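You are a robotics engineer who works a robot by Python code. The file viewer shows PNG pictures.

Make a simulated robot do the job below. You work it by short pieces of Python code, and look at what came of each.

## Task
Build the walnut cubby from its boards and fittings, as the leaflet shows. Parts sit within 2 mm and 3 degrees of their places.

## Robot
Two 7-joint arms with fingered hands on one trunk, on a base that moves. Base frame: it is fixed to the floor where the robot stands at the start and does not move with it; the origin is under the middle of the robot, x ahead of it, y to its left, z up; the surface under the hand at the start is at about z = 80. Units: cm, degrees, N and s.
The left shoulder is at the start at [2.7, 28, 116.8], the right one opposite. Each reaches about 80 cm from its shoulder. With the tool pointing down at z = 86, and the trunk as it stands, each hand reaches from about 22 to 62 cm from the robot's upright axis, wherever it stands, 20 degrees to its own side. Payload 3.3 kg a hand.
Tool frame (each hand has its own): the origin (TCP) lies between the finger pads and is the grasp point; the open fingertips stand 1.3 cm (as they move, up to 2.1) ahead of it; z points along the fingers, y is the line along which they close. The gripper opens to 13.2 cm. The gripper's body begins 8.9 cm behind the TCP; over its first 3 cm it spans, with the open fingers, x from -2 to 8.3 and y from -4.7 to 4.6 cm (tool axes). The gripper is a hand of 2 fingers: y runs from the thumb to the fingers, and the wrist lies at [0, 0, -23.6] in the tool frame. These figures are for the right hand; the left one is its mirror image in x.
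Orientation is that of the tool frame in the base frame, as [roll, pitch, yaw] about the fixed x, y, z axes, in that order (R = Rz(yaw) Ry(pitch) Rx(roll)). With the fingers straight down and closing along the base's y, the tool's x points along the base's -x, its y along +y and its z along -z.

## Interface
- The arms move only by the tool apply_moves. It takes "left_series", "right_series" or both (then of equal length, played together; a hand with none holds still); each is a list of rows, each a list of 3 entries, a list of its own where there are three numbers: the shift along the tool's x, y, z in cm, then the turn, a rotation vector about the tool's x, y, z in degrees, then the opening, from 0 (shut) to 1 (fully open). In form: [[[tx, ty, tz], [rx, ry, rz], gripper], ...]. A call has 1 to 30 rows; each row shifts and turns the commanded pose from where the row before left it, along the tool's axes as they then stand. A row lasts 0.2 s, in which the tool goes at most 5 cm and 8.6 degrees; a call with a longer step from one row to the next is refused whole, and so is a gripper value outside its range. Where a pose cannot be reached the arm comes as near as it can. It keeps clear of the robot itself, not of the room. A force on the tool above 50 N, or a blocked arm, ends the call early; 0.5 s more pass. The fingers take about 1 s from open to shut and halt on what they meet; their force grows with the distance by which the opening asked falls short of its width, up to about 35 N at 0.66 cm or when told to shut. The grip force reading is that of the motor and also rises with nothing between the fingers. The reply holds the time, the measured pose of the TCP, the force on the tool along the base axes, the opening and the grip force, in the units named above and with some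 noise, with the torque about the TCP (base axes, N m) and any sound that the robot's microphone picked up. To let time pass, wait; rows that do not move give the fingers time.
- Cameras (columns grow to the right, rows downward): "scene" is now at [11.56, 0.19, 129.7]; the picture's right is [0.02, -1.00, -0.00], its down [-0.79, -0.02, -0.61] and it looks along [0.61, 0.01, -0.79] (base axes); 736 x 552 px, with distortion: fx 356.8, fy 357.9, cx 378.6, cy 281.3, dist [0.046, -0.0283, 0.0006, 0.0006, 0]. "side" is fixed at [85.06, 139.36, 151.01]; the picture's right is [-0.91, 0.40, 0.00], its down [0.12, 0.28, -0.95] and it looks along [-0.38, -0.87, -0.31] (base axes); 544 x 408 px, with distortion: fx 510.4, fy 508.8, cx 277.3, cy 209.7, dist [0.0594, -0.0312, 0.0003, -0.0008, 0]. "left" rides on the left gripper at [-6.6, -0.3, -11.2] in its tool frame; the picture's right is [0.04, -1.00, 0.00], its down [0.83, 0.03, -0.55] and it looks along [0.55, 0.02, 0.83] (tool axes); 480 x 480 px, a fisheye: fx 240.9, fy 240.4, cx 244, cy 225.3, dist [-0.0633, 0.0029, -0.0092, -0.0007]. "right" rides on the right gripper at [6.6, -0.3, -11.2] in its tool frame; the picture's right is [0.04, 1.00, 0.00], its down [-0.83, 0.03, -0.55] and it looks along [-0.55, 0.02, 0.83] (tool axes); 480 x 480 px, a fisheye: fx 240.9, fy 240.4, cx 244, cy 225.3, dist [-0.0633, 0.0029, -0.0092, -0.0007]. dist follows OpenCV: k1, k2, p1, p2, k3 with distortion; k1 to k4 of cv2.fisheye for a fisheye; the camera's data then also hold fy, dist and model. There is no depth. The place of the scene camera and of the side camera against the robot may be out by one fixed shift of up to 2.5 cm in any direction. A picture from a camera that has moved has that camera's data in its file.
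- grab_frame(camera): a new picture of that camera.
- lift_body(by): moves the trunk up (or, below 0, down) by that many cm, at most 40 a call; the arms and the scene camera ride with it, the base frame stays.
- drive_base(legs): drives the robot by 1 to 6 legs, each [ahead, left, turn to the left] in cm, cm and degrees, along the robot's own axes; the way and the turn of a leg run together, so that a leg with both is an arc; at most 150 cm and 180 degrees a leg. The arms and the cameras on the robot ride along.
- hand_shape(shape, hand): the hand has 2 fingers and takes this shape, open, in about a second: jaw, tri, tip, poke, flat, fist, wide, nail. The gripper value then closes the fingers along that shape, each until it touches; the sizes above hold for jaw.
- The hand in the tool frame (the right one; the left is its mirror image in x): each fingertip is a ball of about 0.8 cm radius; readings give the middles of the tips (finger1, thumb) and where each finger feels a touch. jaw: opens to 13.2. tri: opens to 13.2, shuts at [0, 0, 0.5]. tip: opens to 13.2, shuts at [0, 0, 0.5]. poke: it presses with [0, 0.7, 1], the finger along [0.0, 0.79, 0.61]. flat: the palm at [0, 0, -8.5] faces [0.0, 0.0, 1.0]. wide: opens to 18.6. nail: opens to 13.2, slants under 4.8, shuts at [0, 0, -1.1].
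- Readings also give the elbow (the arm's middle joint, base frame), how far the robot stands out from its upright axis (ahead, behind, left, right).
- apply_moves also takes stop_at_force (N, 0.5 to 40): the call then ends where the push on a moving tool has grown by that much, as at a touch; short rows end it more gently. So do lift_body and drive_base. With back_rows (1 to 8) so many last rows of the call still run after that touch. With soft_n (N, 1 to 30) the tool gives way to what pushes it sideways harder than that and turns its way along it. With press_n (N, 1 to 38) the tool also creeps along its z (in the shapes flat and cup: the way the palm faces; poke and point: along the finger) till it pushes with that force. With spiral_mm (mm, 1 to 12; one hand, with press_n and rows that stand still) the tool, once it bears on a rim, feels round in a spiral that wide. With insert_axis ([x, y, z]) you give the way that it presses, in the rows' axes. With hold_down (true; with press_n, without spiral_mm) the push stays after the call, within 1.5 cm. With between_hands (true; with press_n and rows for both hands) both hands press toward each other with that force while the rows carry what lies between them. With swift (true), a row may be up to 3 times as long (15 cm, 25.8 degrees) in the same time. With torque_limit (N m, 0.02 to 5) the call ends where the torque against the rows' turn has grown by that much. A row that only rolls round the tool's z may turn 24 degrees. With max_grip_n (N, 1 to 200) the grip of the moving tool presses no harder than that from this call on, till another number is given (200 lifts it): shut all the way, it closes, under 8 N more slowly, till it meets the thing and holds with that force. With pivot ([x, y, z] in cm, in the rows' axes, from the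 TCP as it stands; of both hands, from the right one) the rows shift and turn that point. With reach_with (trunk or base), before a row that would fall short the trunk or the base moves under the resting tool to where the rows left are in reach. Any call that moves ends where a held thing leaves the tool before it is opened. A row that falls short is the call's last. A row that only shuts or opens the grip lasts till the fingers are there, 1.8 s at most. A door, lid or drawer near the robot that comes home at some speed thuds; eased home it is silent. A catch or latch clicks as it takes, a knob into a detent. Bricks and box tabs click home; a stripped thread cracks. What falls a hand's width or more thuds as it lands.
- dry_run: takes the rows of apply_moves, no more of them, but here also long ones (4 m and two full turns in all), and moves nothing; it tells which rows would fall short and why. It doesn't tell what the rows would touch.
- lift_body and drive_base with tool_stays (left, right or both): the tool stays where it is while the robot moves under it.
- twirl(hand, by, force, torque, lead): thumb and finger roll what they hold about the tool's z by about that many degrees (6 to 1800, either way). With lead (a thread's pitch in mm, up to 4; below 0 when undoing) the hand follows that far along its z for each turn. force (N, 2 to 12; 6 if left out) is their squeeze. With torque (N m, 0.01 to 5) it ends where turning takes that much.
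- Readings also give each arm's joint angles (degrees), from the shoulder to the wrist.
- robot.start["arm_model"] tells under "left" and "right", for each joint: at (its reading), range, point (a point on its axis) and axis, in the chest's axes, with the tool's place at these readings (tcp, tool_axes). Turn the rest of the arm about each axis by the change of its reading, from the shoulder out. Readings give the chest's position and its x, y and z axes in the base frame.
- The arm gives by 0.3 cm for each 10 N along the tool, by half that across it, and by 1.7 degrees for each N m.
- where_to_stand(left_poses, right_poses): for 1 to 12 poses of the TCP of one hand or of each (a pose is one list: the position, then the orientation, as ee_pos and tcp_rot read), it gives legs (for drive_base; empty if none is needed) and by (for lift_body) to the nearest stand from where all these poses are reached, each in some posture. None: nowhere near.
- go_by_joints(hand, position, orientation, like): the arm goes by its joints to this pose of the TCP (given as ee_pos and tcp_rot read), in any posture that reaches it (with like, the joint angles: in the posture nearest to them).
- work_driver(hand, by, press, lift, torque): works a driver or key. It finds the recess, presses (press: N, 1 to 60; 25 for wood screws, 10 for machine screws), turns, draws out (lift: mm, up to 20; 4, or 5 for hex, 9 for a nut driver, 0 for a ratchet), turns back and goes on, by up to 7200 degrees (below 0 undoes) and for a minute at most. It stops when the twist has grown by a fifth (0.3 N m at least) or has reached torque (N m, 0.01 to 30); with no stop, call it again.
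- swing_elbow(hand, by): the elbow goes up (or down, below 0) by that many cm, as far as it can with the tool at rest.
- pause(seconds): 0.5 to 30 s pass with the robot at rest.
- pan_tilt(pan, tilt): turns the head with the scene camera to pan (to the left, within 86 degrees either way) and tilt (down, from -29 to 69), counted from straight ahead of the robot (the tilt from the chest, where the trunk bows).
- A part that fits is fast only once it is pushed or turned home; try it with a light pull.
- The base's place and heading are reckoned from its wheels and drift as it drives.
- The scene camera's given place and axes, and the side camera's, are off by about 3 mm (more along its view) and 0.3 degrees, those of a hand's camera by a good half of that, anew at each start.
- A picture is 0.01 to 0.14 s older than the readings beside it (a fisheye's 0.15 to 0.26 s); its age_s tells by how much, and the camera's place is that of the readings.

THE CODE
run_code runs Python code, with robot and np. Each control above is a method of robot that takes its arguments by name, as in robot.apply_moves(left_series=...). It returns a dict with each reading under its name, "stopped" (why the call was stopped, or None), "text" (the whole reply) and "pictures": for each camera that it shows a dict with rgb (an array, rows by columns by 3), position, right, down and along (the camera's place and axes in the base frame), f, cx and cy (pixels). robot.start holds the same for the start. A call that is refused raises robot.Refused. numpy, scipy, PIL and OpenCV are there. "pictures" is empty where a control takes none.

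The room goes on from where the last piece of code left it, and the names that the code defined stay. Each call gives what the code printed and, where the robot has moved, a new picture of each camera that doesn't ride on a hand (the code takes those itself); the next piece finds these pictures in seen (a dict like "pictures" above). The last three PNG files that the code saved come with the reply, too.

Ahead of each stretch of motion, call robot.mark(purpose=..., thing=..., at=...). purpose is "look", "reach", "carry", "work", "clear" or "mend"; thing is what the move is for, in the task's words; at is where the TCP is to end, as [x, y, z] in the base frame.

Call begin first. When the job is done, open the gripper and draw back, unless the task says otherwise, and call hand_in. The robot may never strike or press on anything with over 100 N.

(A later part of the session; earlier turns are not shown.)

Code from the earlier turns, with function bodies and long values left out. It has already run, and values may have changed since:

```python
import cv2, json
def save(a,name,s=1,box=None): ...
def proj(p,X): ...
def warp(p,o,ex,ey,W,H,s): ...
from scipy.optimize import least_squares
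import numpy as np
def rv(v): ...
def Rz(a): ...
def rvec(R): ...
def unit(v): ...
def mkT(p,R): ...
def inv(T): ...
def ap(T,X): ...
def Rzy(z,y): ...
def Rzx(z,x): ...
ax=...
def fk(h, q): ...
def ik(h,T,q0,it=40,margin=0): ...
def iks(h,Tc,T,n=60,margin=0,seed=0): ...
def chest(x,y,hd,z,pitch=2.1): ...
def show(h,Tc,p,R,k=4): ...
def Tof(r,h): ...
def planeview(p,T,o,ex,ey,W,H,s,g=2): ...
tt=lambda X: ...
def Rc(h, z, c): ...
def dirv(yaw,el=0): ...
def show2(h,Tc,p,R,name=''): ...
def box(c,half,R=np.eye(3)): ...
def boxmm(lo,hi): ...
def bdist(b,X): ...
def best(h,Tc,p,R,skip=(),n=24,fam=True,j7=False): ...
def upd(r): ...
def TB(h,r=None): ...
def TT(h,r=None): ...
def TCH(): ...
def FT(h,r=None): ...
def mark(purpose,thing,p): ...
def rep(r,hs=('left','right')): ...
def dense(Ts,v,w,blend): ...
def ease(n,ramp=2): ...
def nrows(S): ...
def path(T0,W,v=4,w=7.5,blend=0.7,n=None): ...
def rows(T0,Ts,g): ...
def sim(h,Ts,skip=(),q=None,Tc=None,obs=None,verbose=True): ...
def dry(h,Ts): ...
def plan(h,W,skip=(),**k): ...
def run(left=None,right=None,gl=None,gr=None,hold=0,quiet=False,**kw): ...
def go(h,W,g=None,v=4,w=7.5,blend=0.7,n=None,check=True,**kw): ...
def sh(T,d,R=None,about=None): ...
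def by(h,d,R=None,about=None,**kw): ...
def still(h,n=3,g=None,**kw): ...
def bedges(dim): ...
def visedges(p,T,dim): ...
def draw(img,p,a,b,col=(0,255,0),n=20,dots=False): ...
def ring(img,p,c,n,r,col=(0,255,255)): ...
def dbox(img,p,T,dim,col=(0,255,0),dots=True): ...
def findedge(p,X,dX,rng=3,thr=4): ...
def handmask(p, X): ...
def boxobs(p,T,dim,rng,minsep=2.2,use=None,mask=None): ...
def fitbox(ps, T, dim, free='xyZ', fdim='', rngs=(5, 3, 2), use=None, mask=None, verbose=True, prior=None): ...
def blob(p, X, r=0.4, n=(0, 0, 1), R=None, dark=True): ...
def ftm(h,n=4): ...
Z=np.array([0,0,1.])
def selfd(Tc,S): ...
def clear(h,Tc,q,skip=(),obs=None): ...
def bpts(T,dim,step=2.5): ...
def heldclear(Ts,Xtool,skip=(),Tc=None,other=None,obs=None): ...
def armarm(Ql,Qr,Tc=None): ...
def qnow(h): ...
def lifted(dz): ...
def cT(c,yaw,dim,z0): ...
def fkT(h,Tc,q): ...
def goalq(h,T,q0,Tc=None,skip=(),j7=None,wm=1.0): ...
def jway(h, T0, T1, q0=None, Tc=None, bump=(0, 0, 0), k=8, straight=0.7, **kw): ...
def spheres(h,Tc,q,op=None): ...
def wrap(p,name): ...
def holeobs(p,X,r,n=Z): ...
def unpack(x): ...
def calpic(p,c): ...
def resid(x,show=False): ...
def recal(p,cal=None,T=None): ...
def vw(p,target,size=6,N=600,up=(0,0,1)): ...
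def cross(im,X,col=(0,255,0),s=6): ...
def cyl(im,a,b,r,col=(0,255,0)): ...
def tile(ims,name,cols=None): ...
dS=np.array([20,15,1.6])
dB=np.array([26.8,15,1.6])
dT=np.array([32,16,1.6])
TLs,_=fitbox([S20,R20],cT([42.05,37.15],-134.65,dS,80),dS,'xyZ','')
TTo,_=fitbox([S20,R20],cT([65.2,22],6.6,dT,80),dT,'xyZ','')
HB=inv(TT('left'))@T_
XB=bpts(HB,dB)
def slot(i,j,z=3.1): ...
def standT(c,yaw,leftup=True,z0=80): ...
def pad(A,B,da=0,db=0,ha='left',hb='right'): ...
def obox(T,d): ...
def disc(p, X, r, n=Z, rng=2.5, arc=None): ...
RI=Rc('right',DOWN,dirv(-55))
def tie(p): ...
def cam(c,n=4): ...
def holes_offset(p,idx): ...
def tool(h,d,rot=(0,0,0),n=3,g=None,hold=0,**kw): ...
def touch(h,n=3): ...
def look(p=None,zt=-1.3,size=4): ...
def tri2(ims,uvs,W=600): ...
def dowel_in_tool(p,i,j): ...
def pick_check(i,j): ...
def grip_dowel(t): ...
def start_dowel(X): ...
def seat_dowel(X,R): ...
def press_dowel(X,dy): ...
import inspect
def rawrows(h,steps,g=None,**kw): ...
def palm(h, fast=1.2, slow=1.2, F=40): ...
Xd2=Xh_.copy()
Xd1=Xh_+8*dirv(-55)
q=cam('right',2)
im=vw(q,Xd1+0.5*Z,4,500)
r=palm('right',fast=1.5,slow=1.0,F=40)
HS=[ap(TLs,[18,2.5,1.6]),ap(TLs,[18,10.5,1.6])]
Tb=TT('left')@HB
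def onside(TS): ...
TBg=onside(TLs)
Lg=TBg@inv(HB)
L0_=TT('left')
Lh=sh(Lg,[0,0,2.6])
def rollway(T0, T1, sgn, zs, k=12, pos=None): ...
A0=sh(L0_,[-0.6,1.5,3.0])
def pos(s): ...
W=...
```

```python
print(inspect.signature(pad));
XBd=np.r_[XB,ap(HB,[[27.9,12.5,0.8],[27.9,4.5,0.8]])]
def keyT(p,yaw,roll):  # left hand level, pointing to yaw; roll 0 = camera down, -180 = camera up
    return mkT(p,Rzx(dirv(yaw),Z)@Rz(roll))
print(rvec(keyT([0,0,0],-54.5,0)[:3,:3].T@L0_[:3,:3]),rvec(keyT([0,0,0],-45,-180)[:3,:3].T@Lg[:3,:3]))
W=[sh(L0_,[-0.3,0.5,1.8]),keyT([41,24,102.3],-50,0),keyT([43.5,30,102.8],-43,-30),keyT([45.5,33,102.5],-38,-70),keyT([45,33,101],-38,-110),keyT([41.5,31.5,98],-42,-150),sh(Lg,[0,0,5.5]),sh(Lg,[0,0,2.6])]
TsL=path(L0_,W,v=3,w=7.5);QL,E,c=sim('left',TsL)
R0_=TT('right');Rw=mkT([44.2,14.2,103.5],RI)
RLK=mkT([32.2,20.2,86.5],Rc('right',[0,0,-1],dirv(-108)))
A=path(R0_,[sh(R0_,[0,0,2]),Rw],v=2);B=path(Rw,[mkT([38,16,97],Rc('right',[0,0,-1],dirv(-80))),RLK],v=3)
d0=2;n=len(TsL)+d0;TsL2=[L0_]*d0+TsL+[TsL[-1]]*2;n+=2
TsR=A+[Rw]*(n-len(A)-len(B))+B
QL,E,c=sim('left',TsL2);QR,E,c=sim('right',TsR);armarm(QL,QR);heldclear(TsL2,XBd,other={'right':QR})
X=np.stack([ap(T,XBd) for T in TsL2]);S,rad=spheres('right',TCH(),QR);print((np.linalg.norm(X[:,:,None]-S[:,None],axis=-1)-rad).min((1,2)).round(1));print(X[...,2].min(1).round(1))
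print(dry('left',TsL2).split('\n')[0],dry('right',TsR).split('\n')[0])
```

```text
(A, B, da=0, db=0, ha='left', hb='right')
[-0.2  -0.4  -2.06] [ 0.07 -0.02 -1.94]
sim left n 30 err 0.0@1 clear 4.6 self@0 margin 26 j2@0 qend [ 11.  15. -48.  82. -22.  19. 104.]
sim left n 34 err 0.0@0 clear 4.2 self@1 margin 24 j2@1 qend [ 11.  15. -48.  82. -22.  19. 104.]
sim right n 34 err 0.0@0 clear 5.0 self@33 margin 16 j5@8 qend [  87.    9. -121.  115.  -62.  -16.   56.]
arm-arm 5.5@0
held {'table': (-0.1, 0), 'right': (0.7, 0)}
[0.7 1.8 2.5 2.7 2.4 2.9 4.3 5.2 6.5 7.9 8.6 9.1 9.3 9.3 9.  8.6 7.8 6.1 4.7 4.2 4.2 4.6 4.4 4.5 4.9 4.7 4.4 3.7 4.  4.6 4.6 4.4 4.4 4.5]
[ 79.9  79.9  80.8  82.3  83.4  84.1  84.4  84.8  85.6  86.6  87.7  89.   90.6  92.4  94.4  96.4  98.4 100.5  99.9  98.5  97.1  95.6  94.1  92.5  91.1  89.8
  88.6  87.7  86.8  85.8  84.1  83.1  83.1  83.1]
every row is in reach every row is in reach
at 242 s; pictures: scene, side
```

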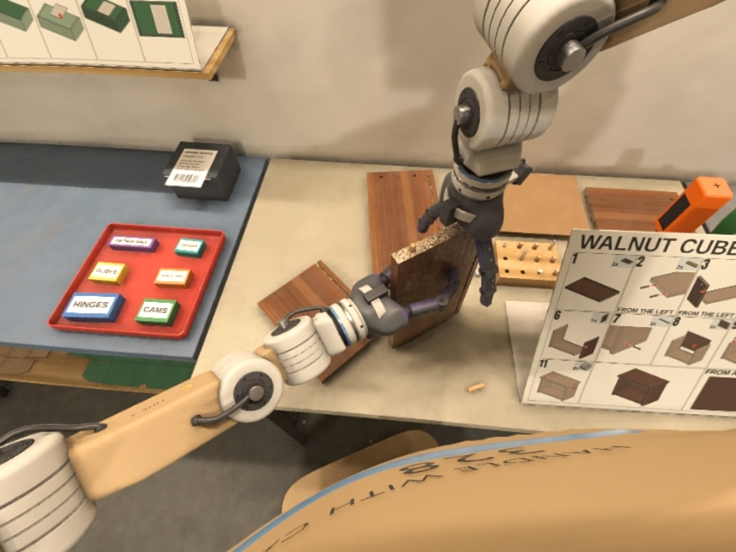

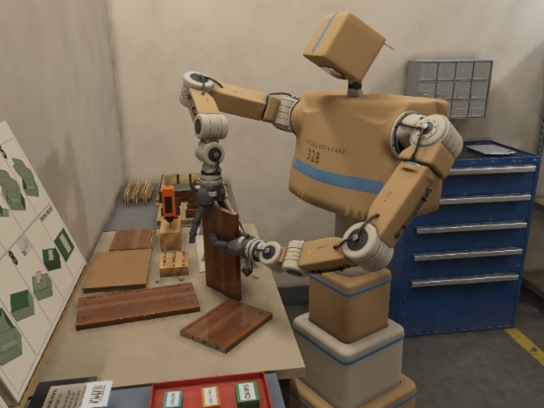

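```python
heldclear(TsL2,XBd,obs={'side':obox(TLs,dS),'top':obox(TTo,dT)})
S_,rad=spheres('left',TCH(),QL);print('left hand vs side',(bdist(obox(TLs,dS),S_)-rad).min().round(1))
mark("carry","bottom board onto the left side",TsL2[-1][:3,3])
r=run(left=TsL2,right=TsR,hold=1)
ps=[cam('right',3),cam('scene',3),cam('side',3),cam('left',2)]
Tb=TT('left')@HB;M=(HS[0]+HS[1])/2
ims=[vw(ps[0],M+Z,20,700),vw(ps[1],M+Z,20,700)]
for im in ims:
    dbox(im['rgb'],im,Tb,dB);dbox(im['rgb'],im,TLs,dS,(255,255,0))
    for y in (4.5,12.5): cyl(im,ap(Tb,[26.8,y,0.8]),ap(Tb,[27.85,y,0.8]),0.4,(0,255,255))
tile(ims,'a.png');tile([ps[0],ps[3]],'b.png')
```

```text
held {'side': (0.9, 3), 'top': (4.1, 0)}
left hand vs side 7.8
t 250.7 stopped: None chest z 129.98 {'left_touch': [[0.0, 0.98, 0.46], [0.0, -0.6, 0.42]], "left joints allow a turn about the tool's z of": [330.0, -100.0], "right joints allow a turn about the tool's z of": [120.0, -230.0]}
  left p [37.48 30.06 92.92] z [0.707, -0.707, -0.0] y [0.707, 0.707, -0.033] F [-0.1  0.5 -4.9] M [-0.06 -0.05 -0.02] open 1.33 gf 34.9 tips [[0.03, 1.4, 0.39], [-0.01, -1.06, 0.4]] q [10, 15, -48, 82, -23, 18, 103]
  right p [32.08 20.11 86.4 ] z [-0.009, -0.015, -1.0] y [-0.949, 0.316, 0.003] F [ 1.2 -0.5 -0.7] M [0.01 0.01 0.02] open 13.21 gf 0.0 tips [[0.03, 7.35, 0.45], [0.03, -7.54, 0.55]] q [86, 10, -120, 115, -64, -16, 56]
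at 251 s; pictures: scene, side, a.png, b.png
```

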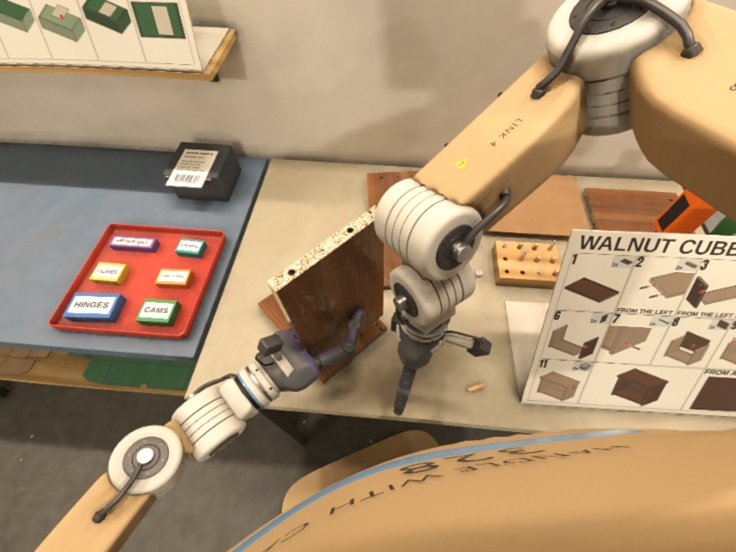

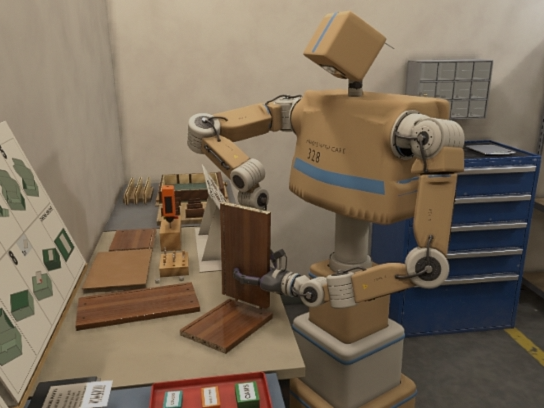

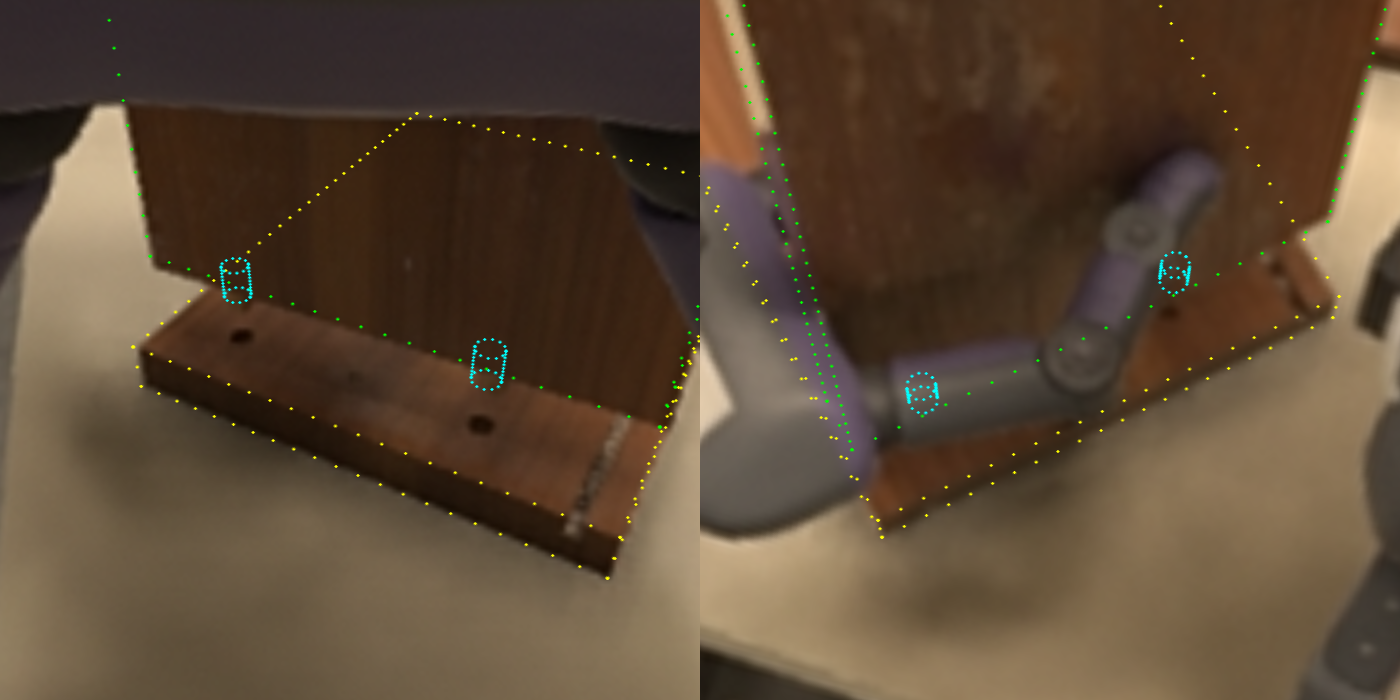

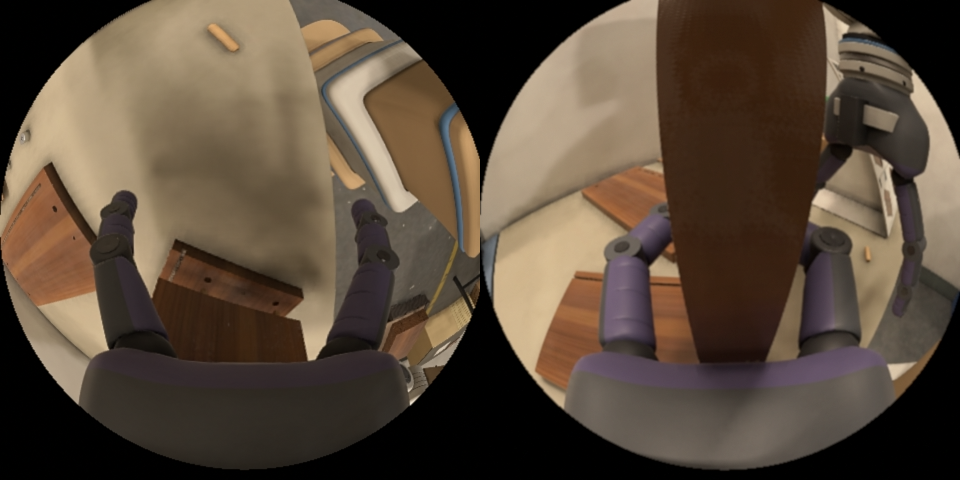

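```python
def enh(im,g=2.2):
    im=dict(im);im['rgb']=np.clip(im['rgb'].astype(float)*g,0,255).astype(np.uint8);return im
ps=[cam('right',6),cam('scene',6),cam('side',4),cam('left',3)]
print(ps[0]['TR'][:3,3],ps[0]['position'])
Tb=TT('left')@HB
Tb2,_=fitbox(ps[:3],Tb,dB,free='xyzXYZ',verbose=2)
print('diff',(Tb2[:3,3]-Tb[:3,3]).round(2),rvec(Tb2[:3,:3]@Tb[:3,:3].T))
TLs2,_=fitbox(ps[:3],TLs,dS,verbose=2)
for y,H in zip((12.5,4.5),HS):
    print('tip',ap(Tb2,[27.85,y,0.8]).round(2),'hole r',blob(ps[0],H).round(2),'model',H.round(2))
ims=[enh(vw(ps[0],H+1*Z,6,600)) for H in HS]
for im,H,y in zip(ims,HS,(12.5,4.5)):
    ring(im['rgb'],im,H,Z,0.4);cyl(im,ap(Tb2,[26.8,y,0.8]),ap(Tb2,[27.85,y,0.8]),0.4);dbox(im['rgb'],im,Tb2,dB)
tile(ims,'a.png')
ims=[vw(ps[1],ap(Tb2,[8,7.5,0.8]),34,700),vw(ps[2],ap(Tb2,dB/2),34,700)]
for im in ims: dbox(im['rgb'],im,Tb2,dB);dbox(im['rgb'],im,TLs2,dS,(255,255,0))
tile(ims,'b.png')
```

```text
[32.08 20.11 86.4 ] [30.41 13.82 97.84]
fit c [36.44 31.16 97.36] o [ 41.36  25.38 110.73] rpy [16.63 89.4  64.07] dim [26.8 15.   1.6] n 274 mad 0.38
    right [(0, 3, -0.65), (2, 3, 0.3), (6, 22, 0.05)]
    scene [(0, 38, -0.34), (3, 33, -0.08), (4, 20, 0.17), (5, 19, -0.09), (6, 21, 0.6)]
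    side [(1, 40, -0.09), (2, 34, -0.85), (4, 13, 0.33), (7, 22, 1.02)]
diff [ 0.25 -0.22 -0.21] [ 0.47 -0.28  2.02]
fit c [41.91 37.   80.8 ] o [43.64 49.38 80.  ] rpy [   0.      0.   -134.83] dim [20.  15.   1.6] n 273 mad 0.36
    right [(1, 5, 0.22), (2, 14, -0.6), (6, 22, 0.16), (7, 22, -0.06)]
    scene [(0, 29, -0.77), (3, 5, -1.23), (5, 22, -0.26), (6, 22, -0.03)]
    side [(0, 30, 1.26), (1, 18, 1.09), (3, 30, 0.58), (4, 22, -0.22), (5, 22, 0.16), (7, 7, -0.14)]
tip [32.82 34.68 82.93] hole r [32.73 34.85 81.6 ] model [32.64 34.91 81.6 ]
tip [38.71 29.27 82.9 ] hole r [38.4 29.2 81.6] model [38.33 29.28 81.6 ]
at 251 s; pictures: a.png, b.png
```

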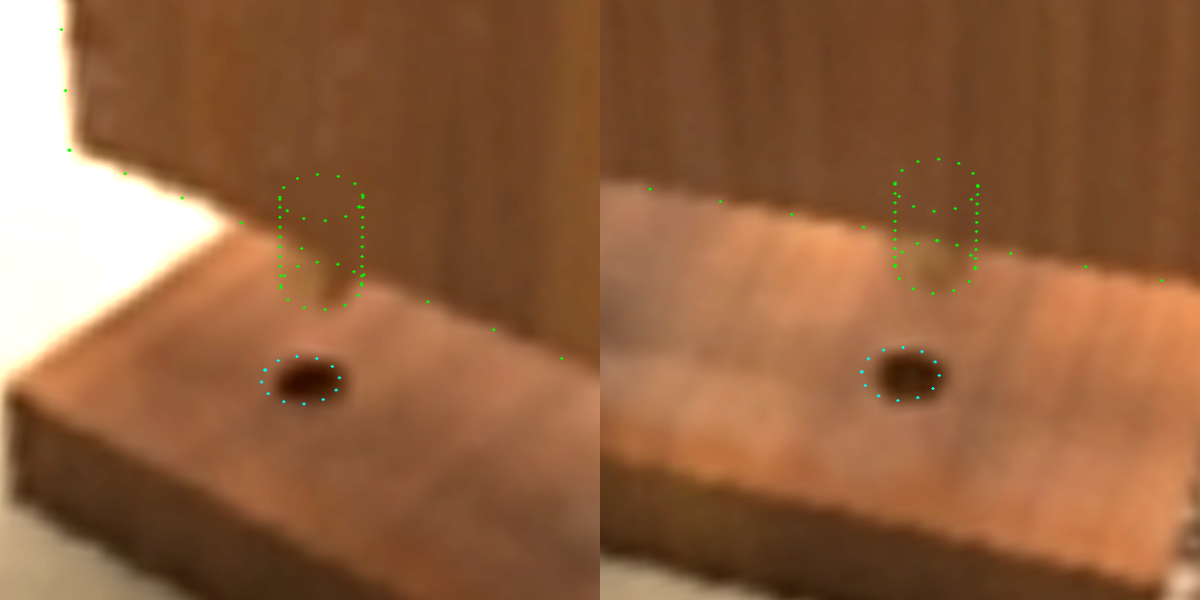

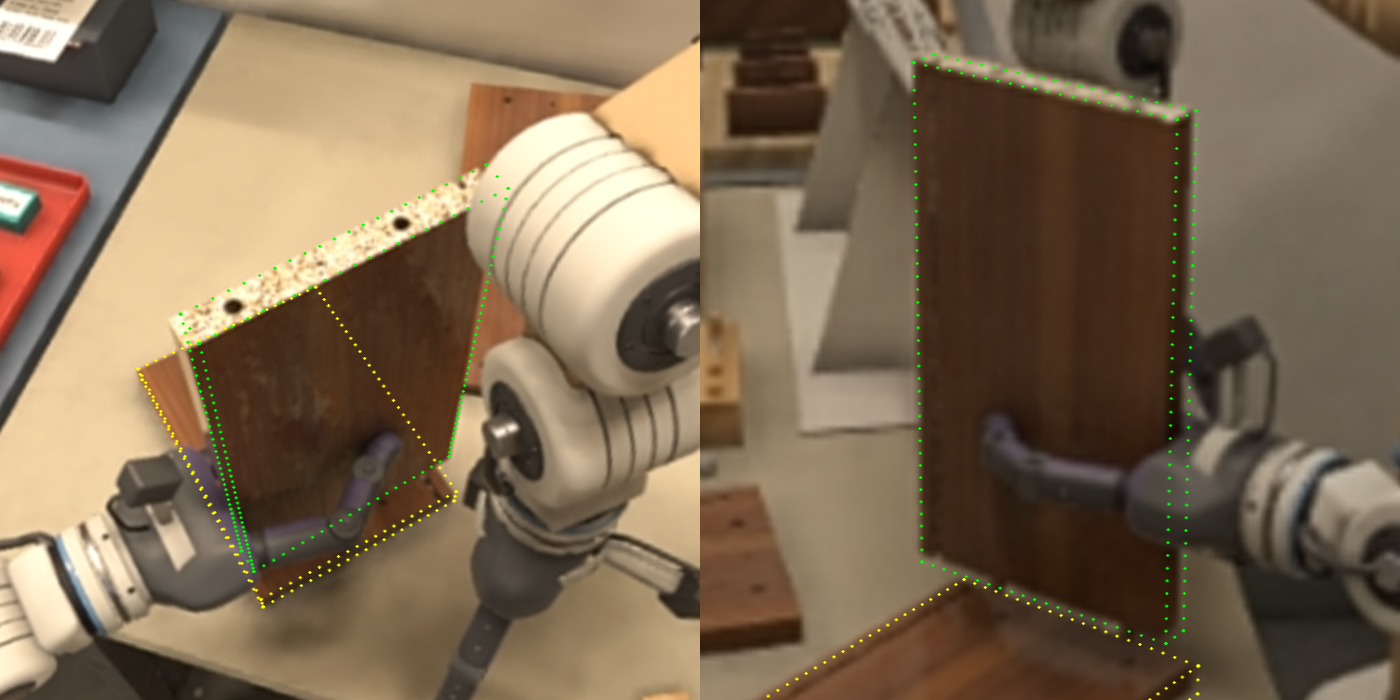

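```python
Tb3,_=fitbox(ps,Tb2,dB,free='xyzXYZ',verbose=2,rngs=(8,4,2))
print('diff',(Tb3[:3,3]-Tb[:3,3]).round(2),rvec(Tb3[:3,:3]@Tb[:3,:3].T))
Hm=[blob(ps[0],H) for H in HS]
TLs3=sh(TLs,(Hm[0]+Hm[1])/2-(HS[0]+HS[1])/2)
HB2=inv(ps[0]['TL'])@Tb2
Lg=onside(TLs3)@inv(HB2);print(Lg[:3,3],rvec(Lg[:3,:3]@TT('left')[:3,:3].T))
im=ps[3].copy();im['rgb']=im['rgb'].copy();dbox(im['rgb'],im,Tb2,dB);dbox(im['rgb'],im,Tb,dB,(255,0,0));save(cv2.resize(im['rgb'],None,fx=2,fy=2),'b.png')
r=go('left',sh(Lg,[0,0,1.35]),v=1,hold=3,check=False)
ps=[cam('right',6),cam('scene',6)]
Tb=TT('left')@HB2
ims=[enh(vw(p,H+0.5*Z,5,500)) for p in ps for H in Hm]
for im,H,y in zip(ims,Hm*2,(12.5,4.5)*2):
    ring(im['rgb'],im,H,Z,0.4);cyl(im,ap(Tb,[26.8,y,0.8]),ap(Tb,[27.85,y,0.8]),0.4);dbox(im['rgb'],im,Tb,dB)
tile(ims,'a.png',2)
```

```text
fit c [36.48 31.2  97.3 ] o [ 41.36  25.39 110.68] rpy [11.99 89.36 59.14] dim [26.8 15.   1.6] n 283 mad 0.41
    right [(0, 3, -0.84), (2, 3, -0.42), (6, 22, 0.02)]
    scene [(0, 39, -0.27), (3, 33, -0.07), (4, 20, 0.2), (5, 20, -0.19), (6, 20, 0.71)]
    side [(1, 40, -0.01), (2, 34, -0.69), (4, 13, 0.62), (7, 22, 1.31)]
    left [(2, 8, -0.07)]
diff [ 0.25 -0.21 -0.26] [ 0.48 -0.35  1.73]
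[37.26 30.14 90.56] [-0.53  0.27 -2.09]
t 251.9 stopped: None chest z 129.98 {'left_mean force': [-0.15, -0.18, -4.43], 'left_touch': [[0.01, 1.01, 0.44], [-0.04, -0.63, 0.24]], 'right_mean force': [-0.09, -0.03, 0.15], "left joints allow a turn about the tool's z of": [340.0, -100.0]}
  left p [37.09 30.08 91.98] z [0.678, -0.735, 0.007] y [0.734, 0.677, -0.045] F [-0.1  0.1 -3.7] M [-0.06 -0.02  0.  ] open 1.33 gf 34.8 tips [[0.03, 1.4, 0.39], [-0.01, -1.06, 0.4]] q [13, 15, -49, 77, -25, 23, 103]
at 252 s; pictures: scene, side, b.png, a.png
```

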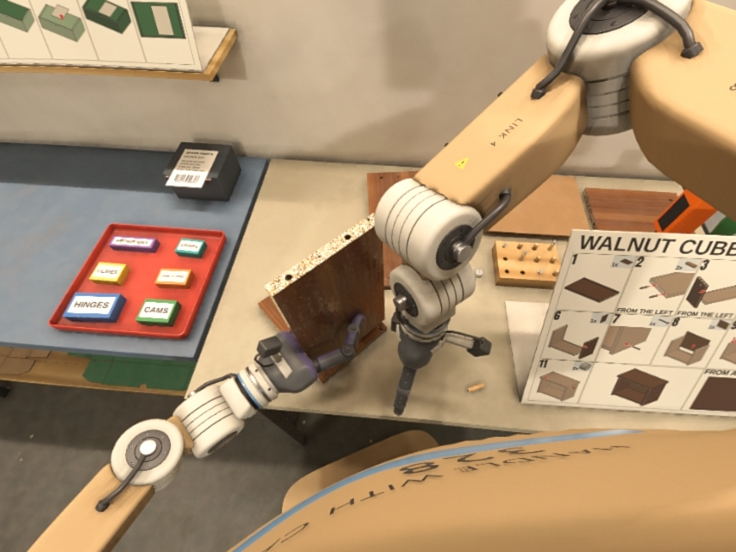

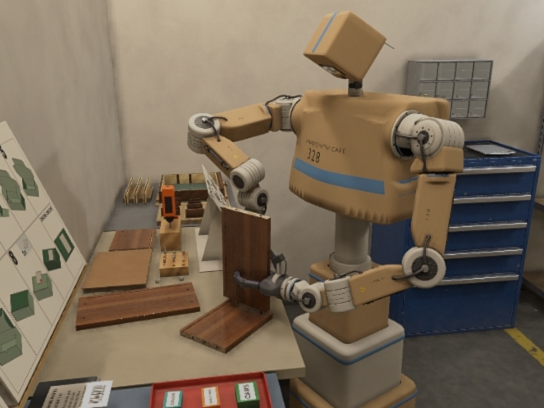

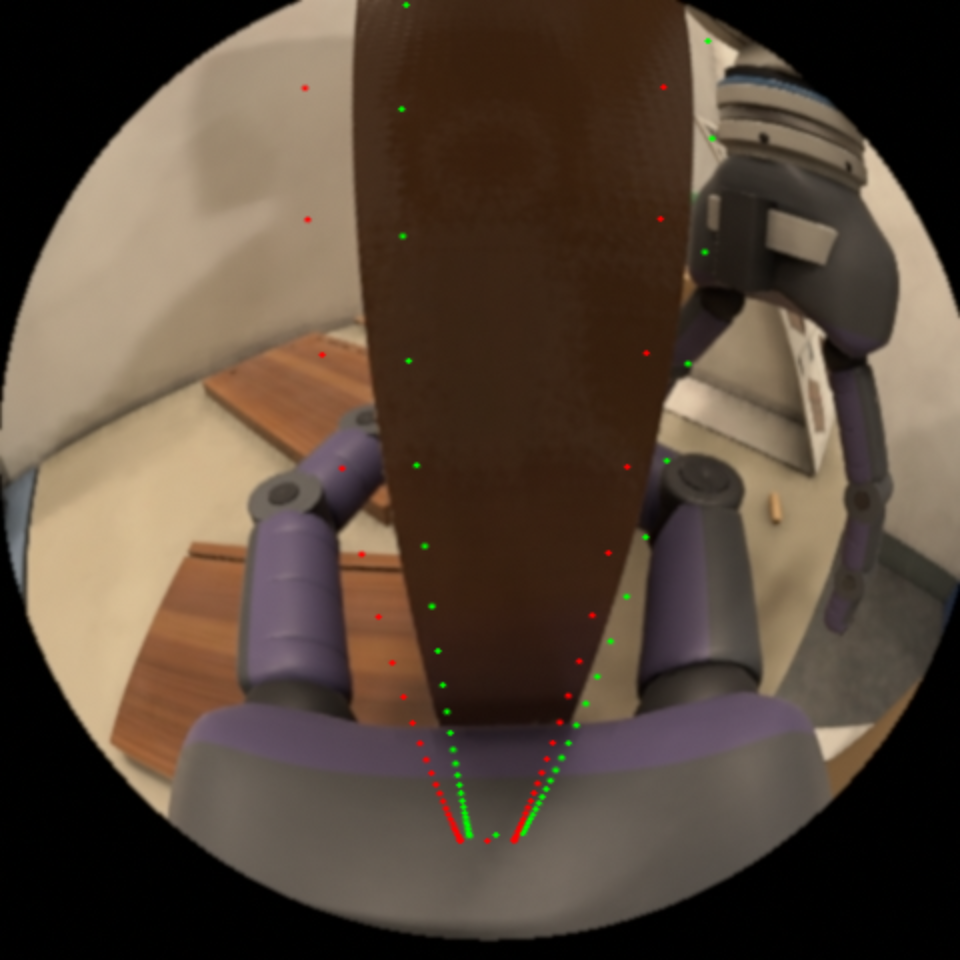

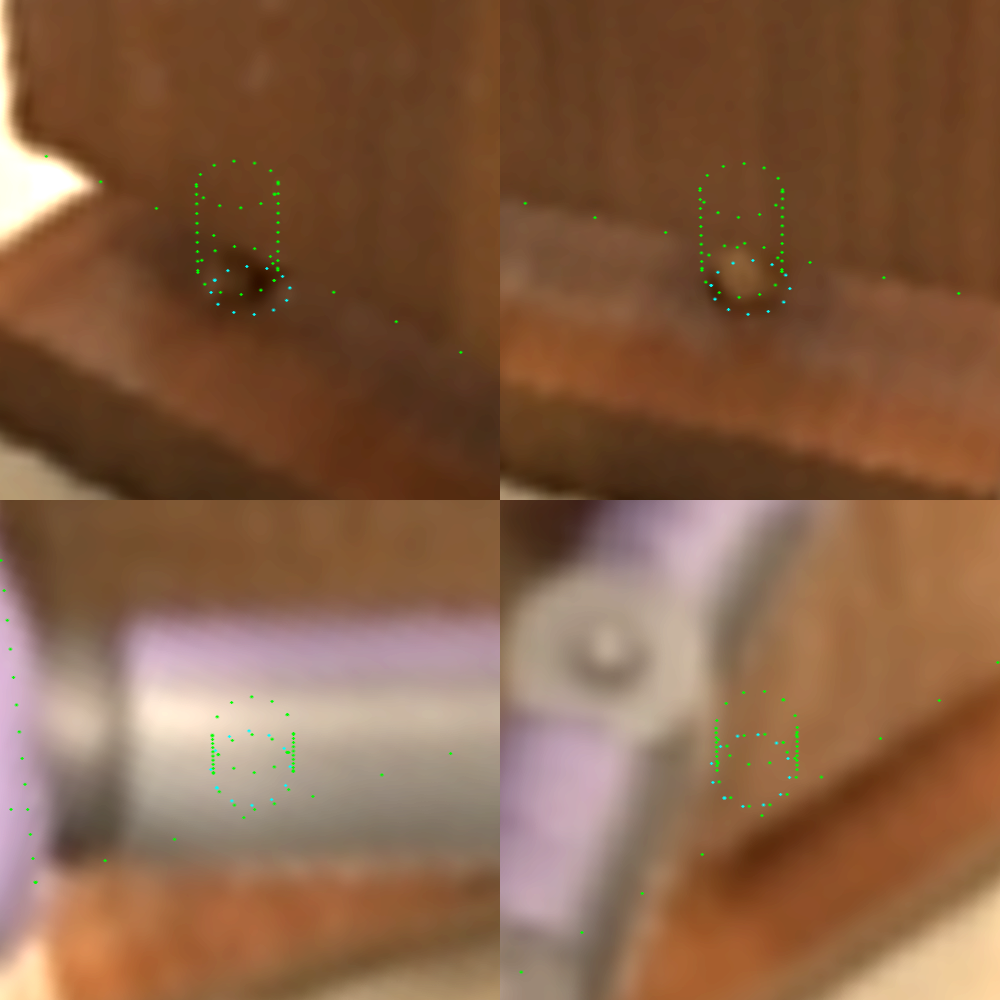

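```python
pl=cam('left',4)
def edgefit_close(p,Tb,dim,xs):
    # front edge strip seen from the holding hand's camera: lateral place and depth at several stations
    out=[]
    for x in xs:
        pts=[]
        for z in (0,1.6):
            X=ap(Tb,[[x+d,15,z] for d in (-0.1,0,0.1)]);q,nn,ok=findedge(p,X,Tb[:3,0],rng=26)
            pts.append(q.mean(0))
        def f(v): return np.concatenate([proj(p,ap(Tb,[x+v[2+k],15+v[0],z+v[1]]))-pts[k] for k,z in enumerate((0,1.6))])
        s=least_squares(f,np.zeros(4));out.append([x,*s.x[:2]])
    return np.array(out)
Tb=pl['TL']@HB2
print(edgefit_close(pl,Tb,dB,[10.5,11,11.5,12,12.5,13,13.5,14,14.5,15]).round(2))
ps=[cam('right',8),cam('scene',8)]
def stretch(im,lo=1,hi=97):
    im=dict(im);a=im['rgb'].astype(float);l,h=np.percentile(a,[lo,hi]);im['rgb']=np.clip((a-l)/(h-l)*255,0,255).astype(np.uint8);return im
ims=[stretch(vw(ps[0],H+0.3*Z,2.5,500)) for H in Hm]+[stretch(vw(ps[0],ap(TLs3,[19,y,2]),4,500),1,60) for y in (0,15)]
for im in ims[2:]: dbox(im['rgb'],im,Tb,dB);dbox(im['rgb'],im,TLs3,dS,(255,255,0))
tile(ims,'a.png',2)
```

```text
[[10.5  -0.17  0.05]
 [11.   -0.1   0.08]
 [11.5   0.41  0.17]
 [12.    0.45  0.15]
 [12.5   0.18  0.21]
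 [13.    0.17  0.2 ]
 [13.5   0.47  0.12]
 [14.    0.24  0.17]
 [14.5   0.12  0.18]
 [15.    0.11  0.17]]
at 252 s; pictures: a.png
```

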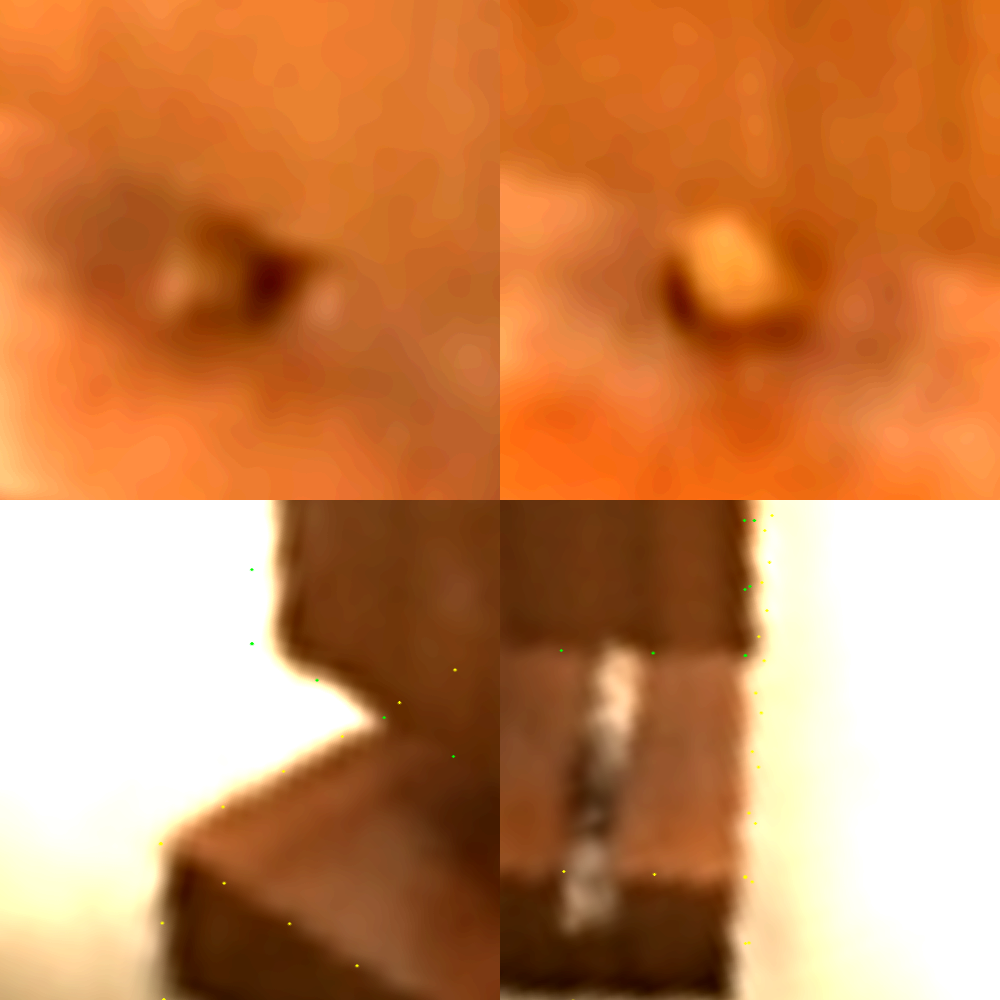

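```python
z0=TT('left')[2,3];mark("work","bottom board onto the left side",TT('left')[:3,3]-[0,0,1.0])
r=by('left',[0,0,-1.3],n=8,stop_at_force=14,check=False)
print('went',z0-TT('left')[2,3])
ps=[cam('right',6)];Tb=TT('left')@HB2
ims=[enh(vw(ps[0],M+0.5*Z,18,900))]
dbox(ims[0]['rgb'],ims[0],Tb,dB);dbox(ims[0]['rgb'],ims[0],TLs3,dS,(255,255,0));tile(ims,'a.png')
```

```text
t 254.0 stopped: stopped in row 8 (left hand): the force on the tool changed by as much as was asked; the commanded pose now lies on the row's line, as far along as the tool got chest z 129.97 {'left_touch': [[0.0, 0.99, 0.47], [0.08, -0.61, 0.37]], "left joints allow a turn about the tool's z of": [340.0, -100.0], 'stopped in row 8 (left hand)': "the force on the tool changed by as much as was asked; the commanded pose now lies on the row's line, as far along as the tool got"}
  left p [37.12 30.09 91.41] z [0.682, -0.731, 0.006] y [0.731, 0.681, -0.047] F [ 0.2 -1.3 -0.4] M [-0.03 -0.01  0.01] open 1.33 gf 34.8 tips [[0.03, 1.4, 0.39], [-0.01, -1.06, 0.4]] q [13, 14, -49, 75, -25, 24, 102]
went 0.5700000000000074
at 254 s; pictures: scene, side, a.png
```

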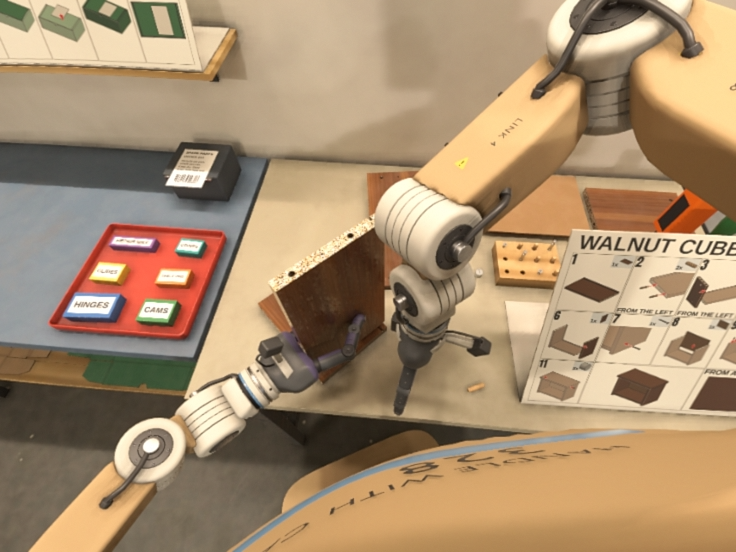

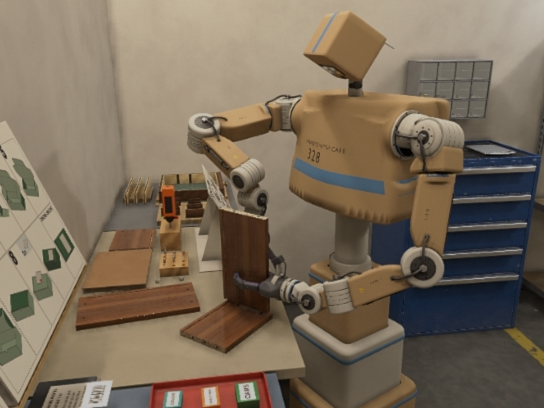

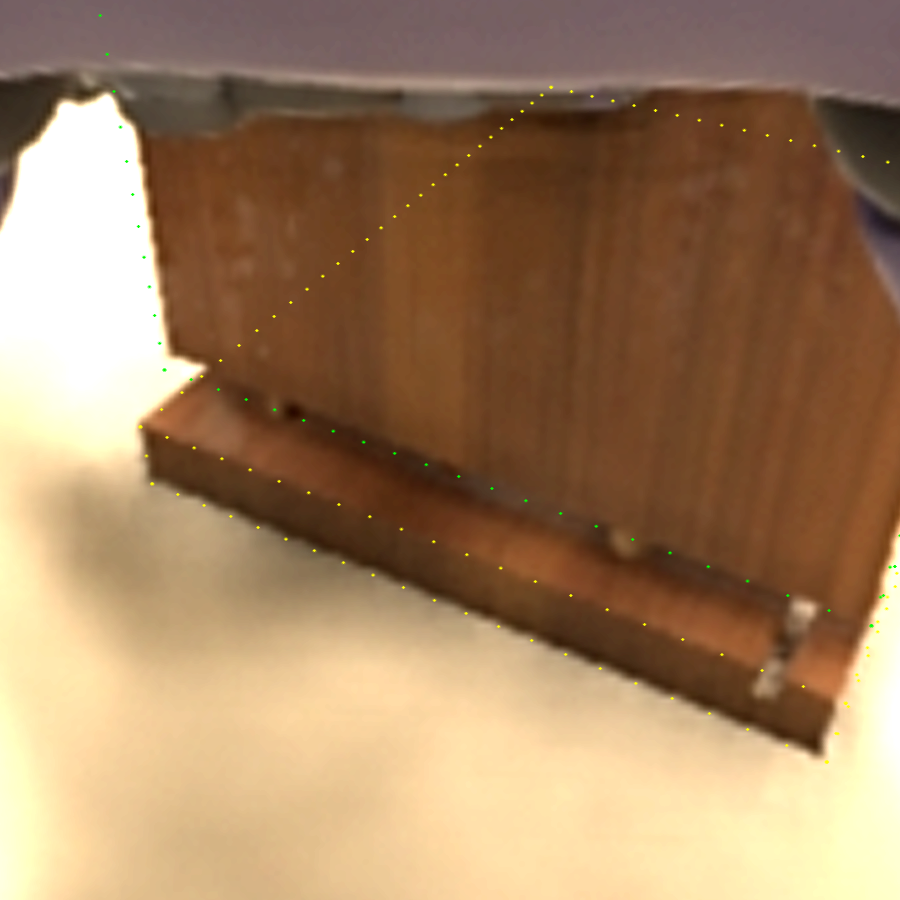

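```python
ps=[cam('right',12),cam('scene',8),cam('side',8)]
ims=[stretch(vw(ps[0],H+0.3*Z,3,500)) for H in Hm]+[stretch(vw(ps[0],ap(TLs3,[19,y,2]),4,500),1,60) for y in (0,15)]
ims+=[stretch(vw(ps[2],M+0.5*Z,18,500),1,80),stretch(vw(ps[1],ap(TLs3,[19,14,2]),6,500),1,80)]
Tb=TT('left')@HB2
for im in ims[2:4]+ims[5:]: dbox(im['rgb'],im,Tb,dB);dbox(im['rgb'],im,TLs3,dS,(255,255,0))
tile(ims,'a.png',3)
Tb4,_=fitbox(ps,Tb,dB,free='xyzXYZ',verbose=2);print(ap(Tb4,[[26.8,12.5,0.8],[26.8,4.5,0.8]]))
T4,_=fitbox(ps,TLs3,dS,verbose=2);print(ap(T4,[[18,2.5,1.6],[18,10.5,1.6]]))
```

```text
fit c [36.52 31.25 95.96] o [ 41.54  25.42 109.27] rpy [ 141.98   88.75 -173.02] dim [26.8 15.   1.6] n 261 mad 0.33
    right [(2, 5, -0.12), (6, 16, -0.12)]
    scene [(0, 38, -0.28), (3, 33, -0.03), (4, 21, 0.22), (5, 19, -0.08), (6, 19, 0.75)]
    side [(1, 40, -0.12), (2, 35, -1.21), (4, 11, 0.15), (7, 18, 0.76)]
[[32.69 34.75 82.63]
 [38.35 29.1  82.52]]
fit c [42.21 36.74 80.8 ] o [43.93 49.12 80.  ] rpy [   0.      0.   -134.79] dim [20.  15.   1.6] n 253 mad 0.28
    right [(2, 14, 0.97), (6, 22, 0.36), (7, 18, -0.04)]
    scene [(0, 9, 0.09), (3, 6, 0.59), (5, 22, -1.49), (6, 22, -0.18)]
    side [(0, 30, 0.11), (1, 18, -0.03), (3, 30, -0.38), (4, 22, -0.22), (5, 22, -0.0), (7, 15, 1.82)]
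[[33.02 34.58 81.6 ]
 [38.7  28.95 81.6 ]]
at 254 s; pictures: a.png
```

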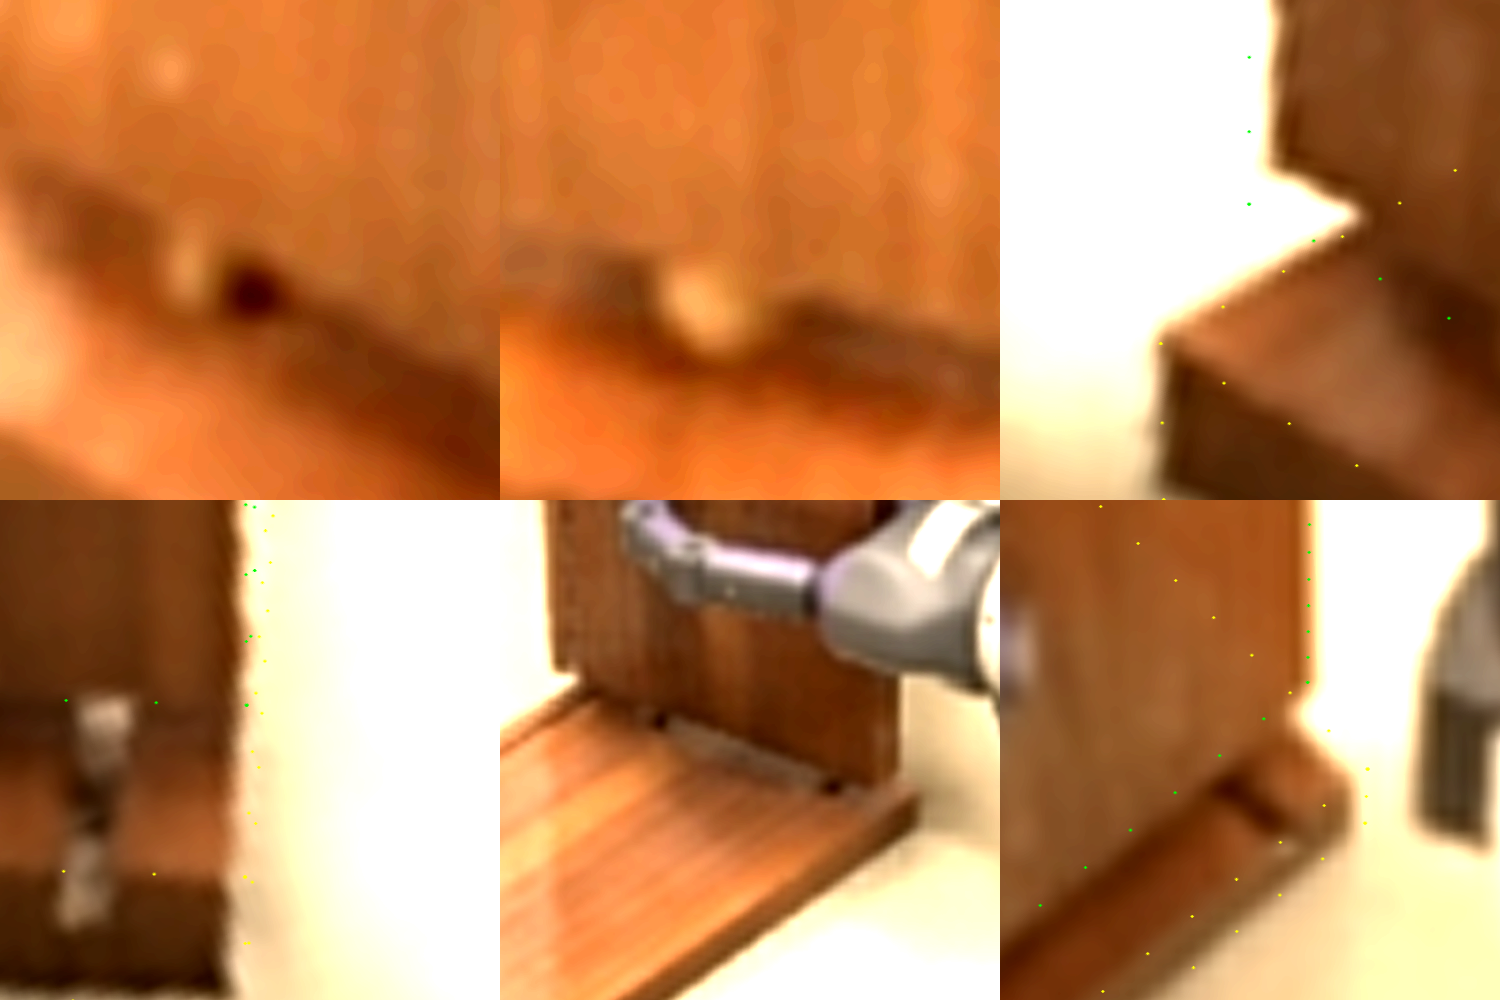

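```python
def rect(p,T,x0,x1,y0,y1,z,s=80):
    # rows: frame x, columns: frame y
    o=ap(T,[x0,y0,z]);return warp(p,o,T[:3,1],T[:3,0],y1-y0,x1-x0,s)
import matplotlib;matplotlib.use('Agg');import matplotlib.pyplot as plt
fig,ax=plt.subplots(3,1,figsize=(15,14))
for k,p in enumerate(ps[:2]):
    a=rect(p,TLs3,16,21.5,-1,16,1.6).astype(float);l,h=np.percentile(a,[0.5,80]);ax[k].imshow(np.clip((a-l)/(h-l),0,1),extent=[-1,16,21.5,16])
    for y in (2.5,10.5): ax[k].add_patch(plt.Circle((y,18),0.4,fill=False,color='c',lw=0.6))
    ax[k].plot([0,0,15,15],[16,20,20,16],'y:',lw=0.7)
    c=ap(inv(TLs3),p['position']);print(c)
    for y in (0,15):
        P=np.array([18.8,y,2.65]);Q=c+(P-c)*(1.6-c[2])/(P[2]-c[2]);ax[k].plot(Q[1],Q[0],'g+');xe=Q[0]
    ax[k].axhline(xe,color='g',ls=':',lw=0.7)
    for y0,y1 in ((3.5,5.5),(7.5,9.3),(11.5,13)):
        pr=a[:,int((y0+1)*80):int((y1+1)*80)].mean(1)[:,0];ax[2].plot(16+np.arange(len(pr))/80,pr,'-' if k==0 else '--',label='%d %s'%(k,y0))
    ax[2].axvline(xe,color='k',ls='-' if k==0 else '--')
ax[2].legend();ax[2].grid();plt.tight_layout();plt.savefig('a.png',dpi=90)
```

```text
Traceback (most recent call last):
  File "code98", line 4, in <module>
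    import matplotlib;matplotlib.use('Agg');import matplotlib.pyplot as plt
    ^^^^^^^^^^^^^^^^^
ModuleNotFoundError: No module named 'matplotlib'
at 254 s; pictures: none, as the robot has not moved
```

```python
out=[];s=80
for k,p in enumerate(ps[:2]):
    a=rect(p,TLs3,16,21.5,-1,16,1.6).astype(float);l,h=np.percentile(a,[0.5,80]);im=np.ascontiguousarray((np.clip((a-l)/(h-l),0,1)*255).astype(np.uint8))
    P2=lambda x,y:(int((y+1)*s),int((x-16)*s))
    for y in (2.5,10.5): cv2.circle(im,P2(18,y),int(0.4*s),(0,255,255),1)
    for y in np.arange(0,15.1,0.5): cv2.circle(im,P2(20,y),1,(255,255,0),-1)
    c=ap(inv(TLs3),p['position'])
    for y in np.arange(0,15.1,0.5):
        P=np.array([18.8,y,2.65]);Q=c+(P-c)*(1.6-c[2])/(P[2]-c[2]);cv2.circle(im,P2(Q[0],Q[1]),1,(0,255,0),-1)
    print(c.round(1),Q.round(2));out.append(im)
    for y0,y1 in ((4,5.5),(7.5,9.3),(11.5,12.7)):
        pr=a[:,int((y0+1)*s):int((y1+1)*s)].mean(1)[:,0];print(y0,pr[40:400:8].round().astype(int).tolist())
save(np.vstack(out),'a.png')
```

```text
[34.6 15.7 17.8] [17.71 14.95  1.6 ]
4 [51, 51, 50, 49, 48, 47, 46, 45, 44, 43, 42, 41, 39, 35, 31, 28, 27, 27, 28, 28, 29, 31, 33, 36, 38, 40, 42, 43, 43, 44, 45, 45, 46, 46, 43, 40, 37, 35, 34, 33, 32, 31, 31, 30, 27]
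7.5 [48, 47, 47, 47, 46, 46, 45, 44, 44, 44, 44, 44, 43, 43, 42, 41, 40, 40, 40, 39, 38, 39, 41, 43, 46, 50, 53, 55, 56, 57, 58, 59, 59, 59, 57, 52, 48, 46, 45, 43, 42, 41, 39, 37, 35]
11.5 [50, 50, 50, 50, 49, 49, 48, 47, 47, 47, 46, 46, 46, 46, 45, 41, 37, 35, 35, 35, 35, 36, 38, 41, 45, 48, 52, 56, 59, 60, 62, 63, 65, 65, 62, 55, 46, 42, 41, 40, 39, 38, 37, 36, 34]
[39.3 -4.6 61.6] [18.43 15.35  1.6 ]
4 [60, 60, 60, 61, 62, 64, 67, 71, 74, 77, 79, 79, 79, 80, 82, 83, 85, 85, 84, 83, 80, 77, 74, 71, 68, 66, 64, 62, 59, 57, 56, 56, 55, 55, 56, 57, 58, 57, 54, 55, 60, 66, 69, 71, 74]
7.5 [68, 70, 73, 75, 77, 79, 81, 82, 83, 84, 85, 85, 85, 85, 82, 79, 75, 71, 69, 67, 65, 63, 62, 62, 63, 65, 66, 67, 68, 69, 69, 69, 68, 67, 68, 70, 70, 68, 66, 69, 79, 89, 96, 99, 102]
11.5 [65, 68, 71, 73, 74, 74, 74, 74, 74, 73, 73, 72, 72, 72, 71, 70, 70, 70, 70, 69, 69, 68, 65, 59, 53, 51, 52, 56, 59, 62, 64, 65, 66, 66, 67, 69, 69, 67, 68, 76, 91, 104, 112, 115, 117]
at 254 s; pictures: a.png
```

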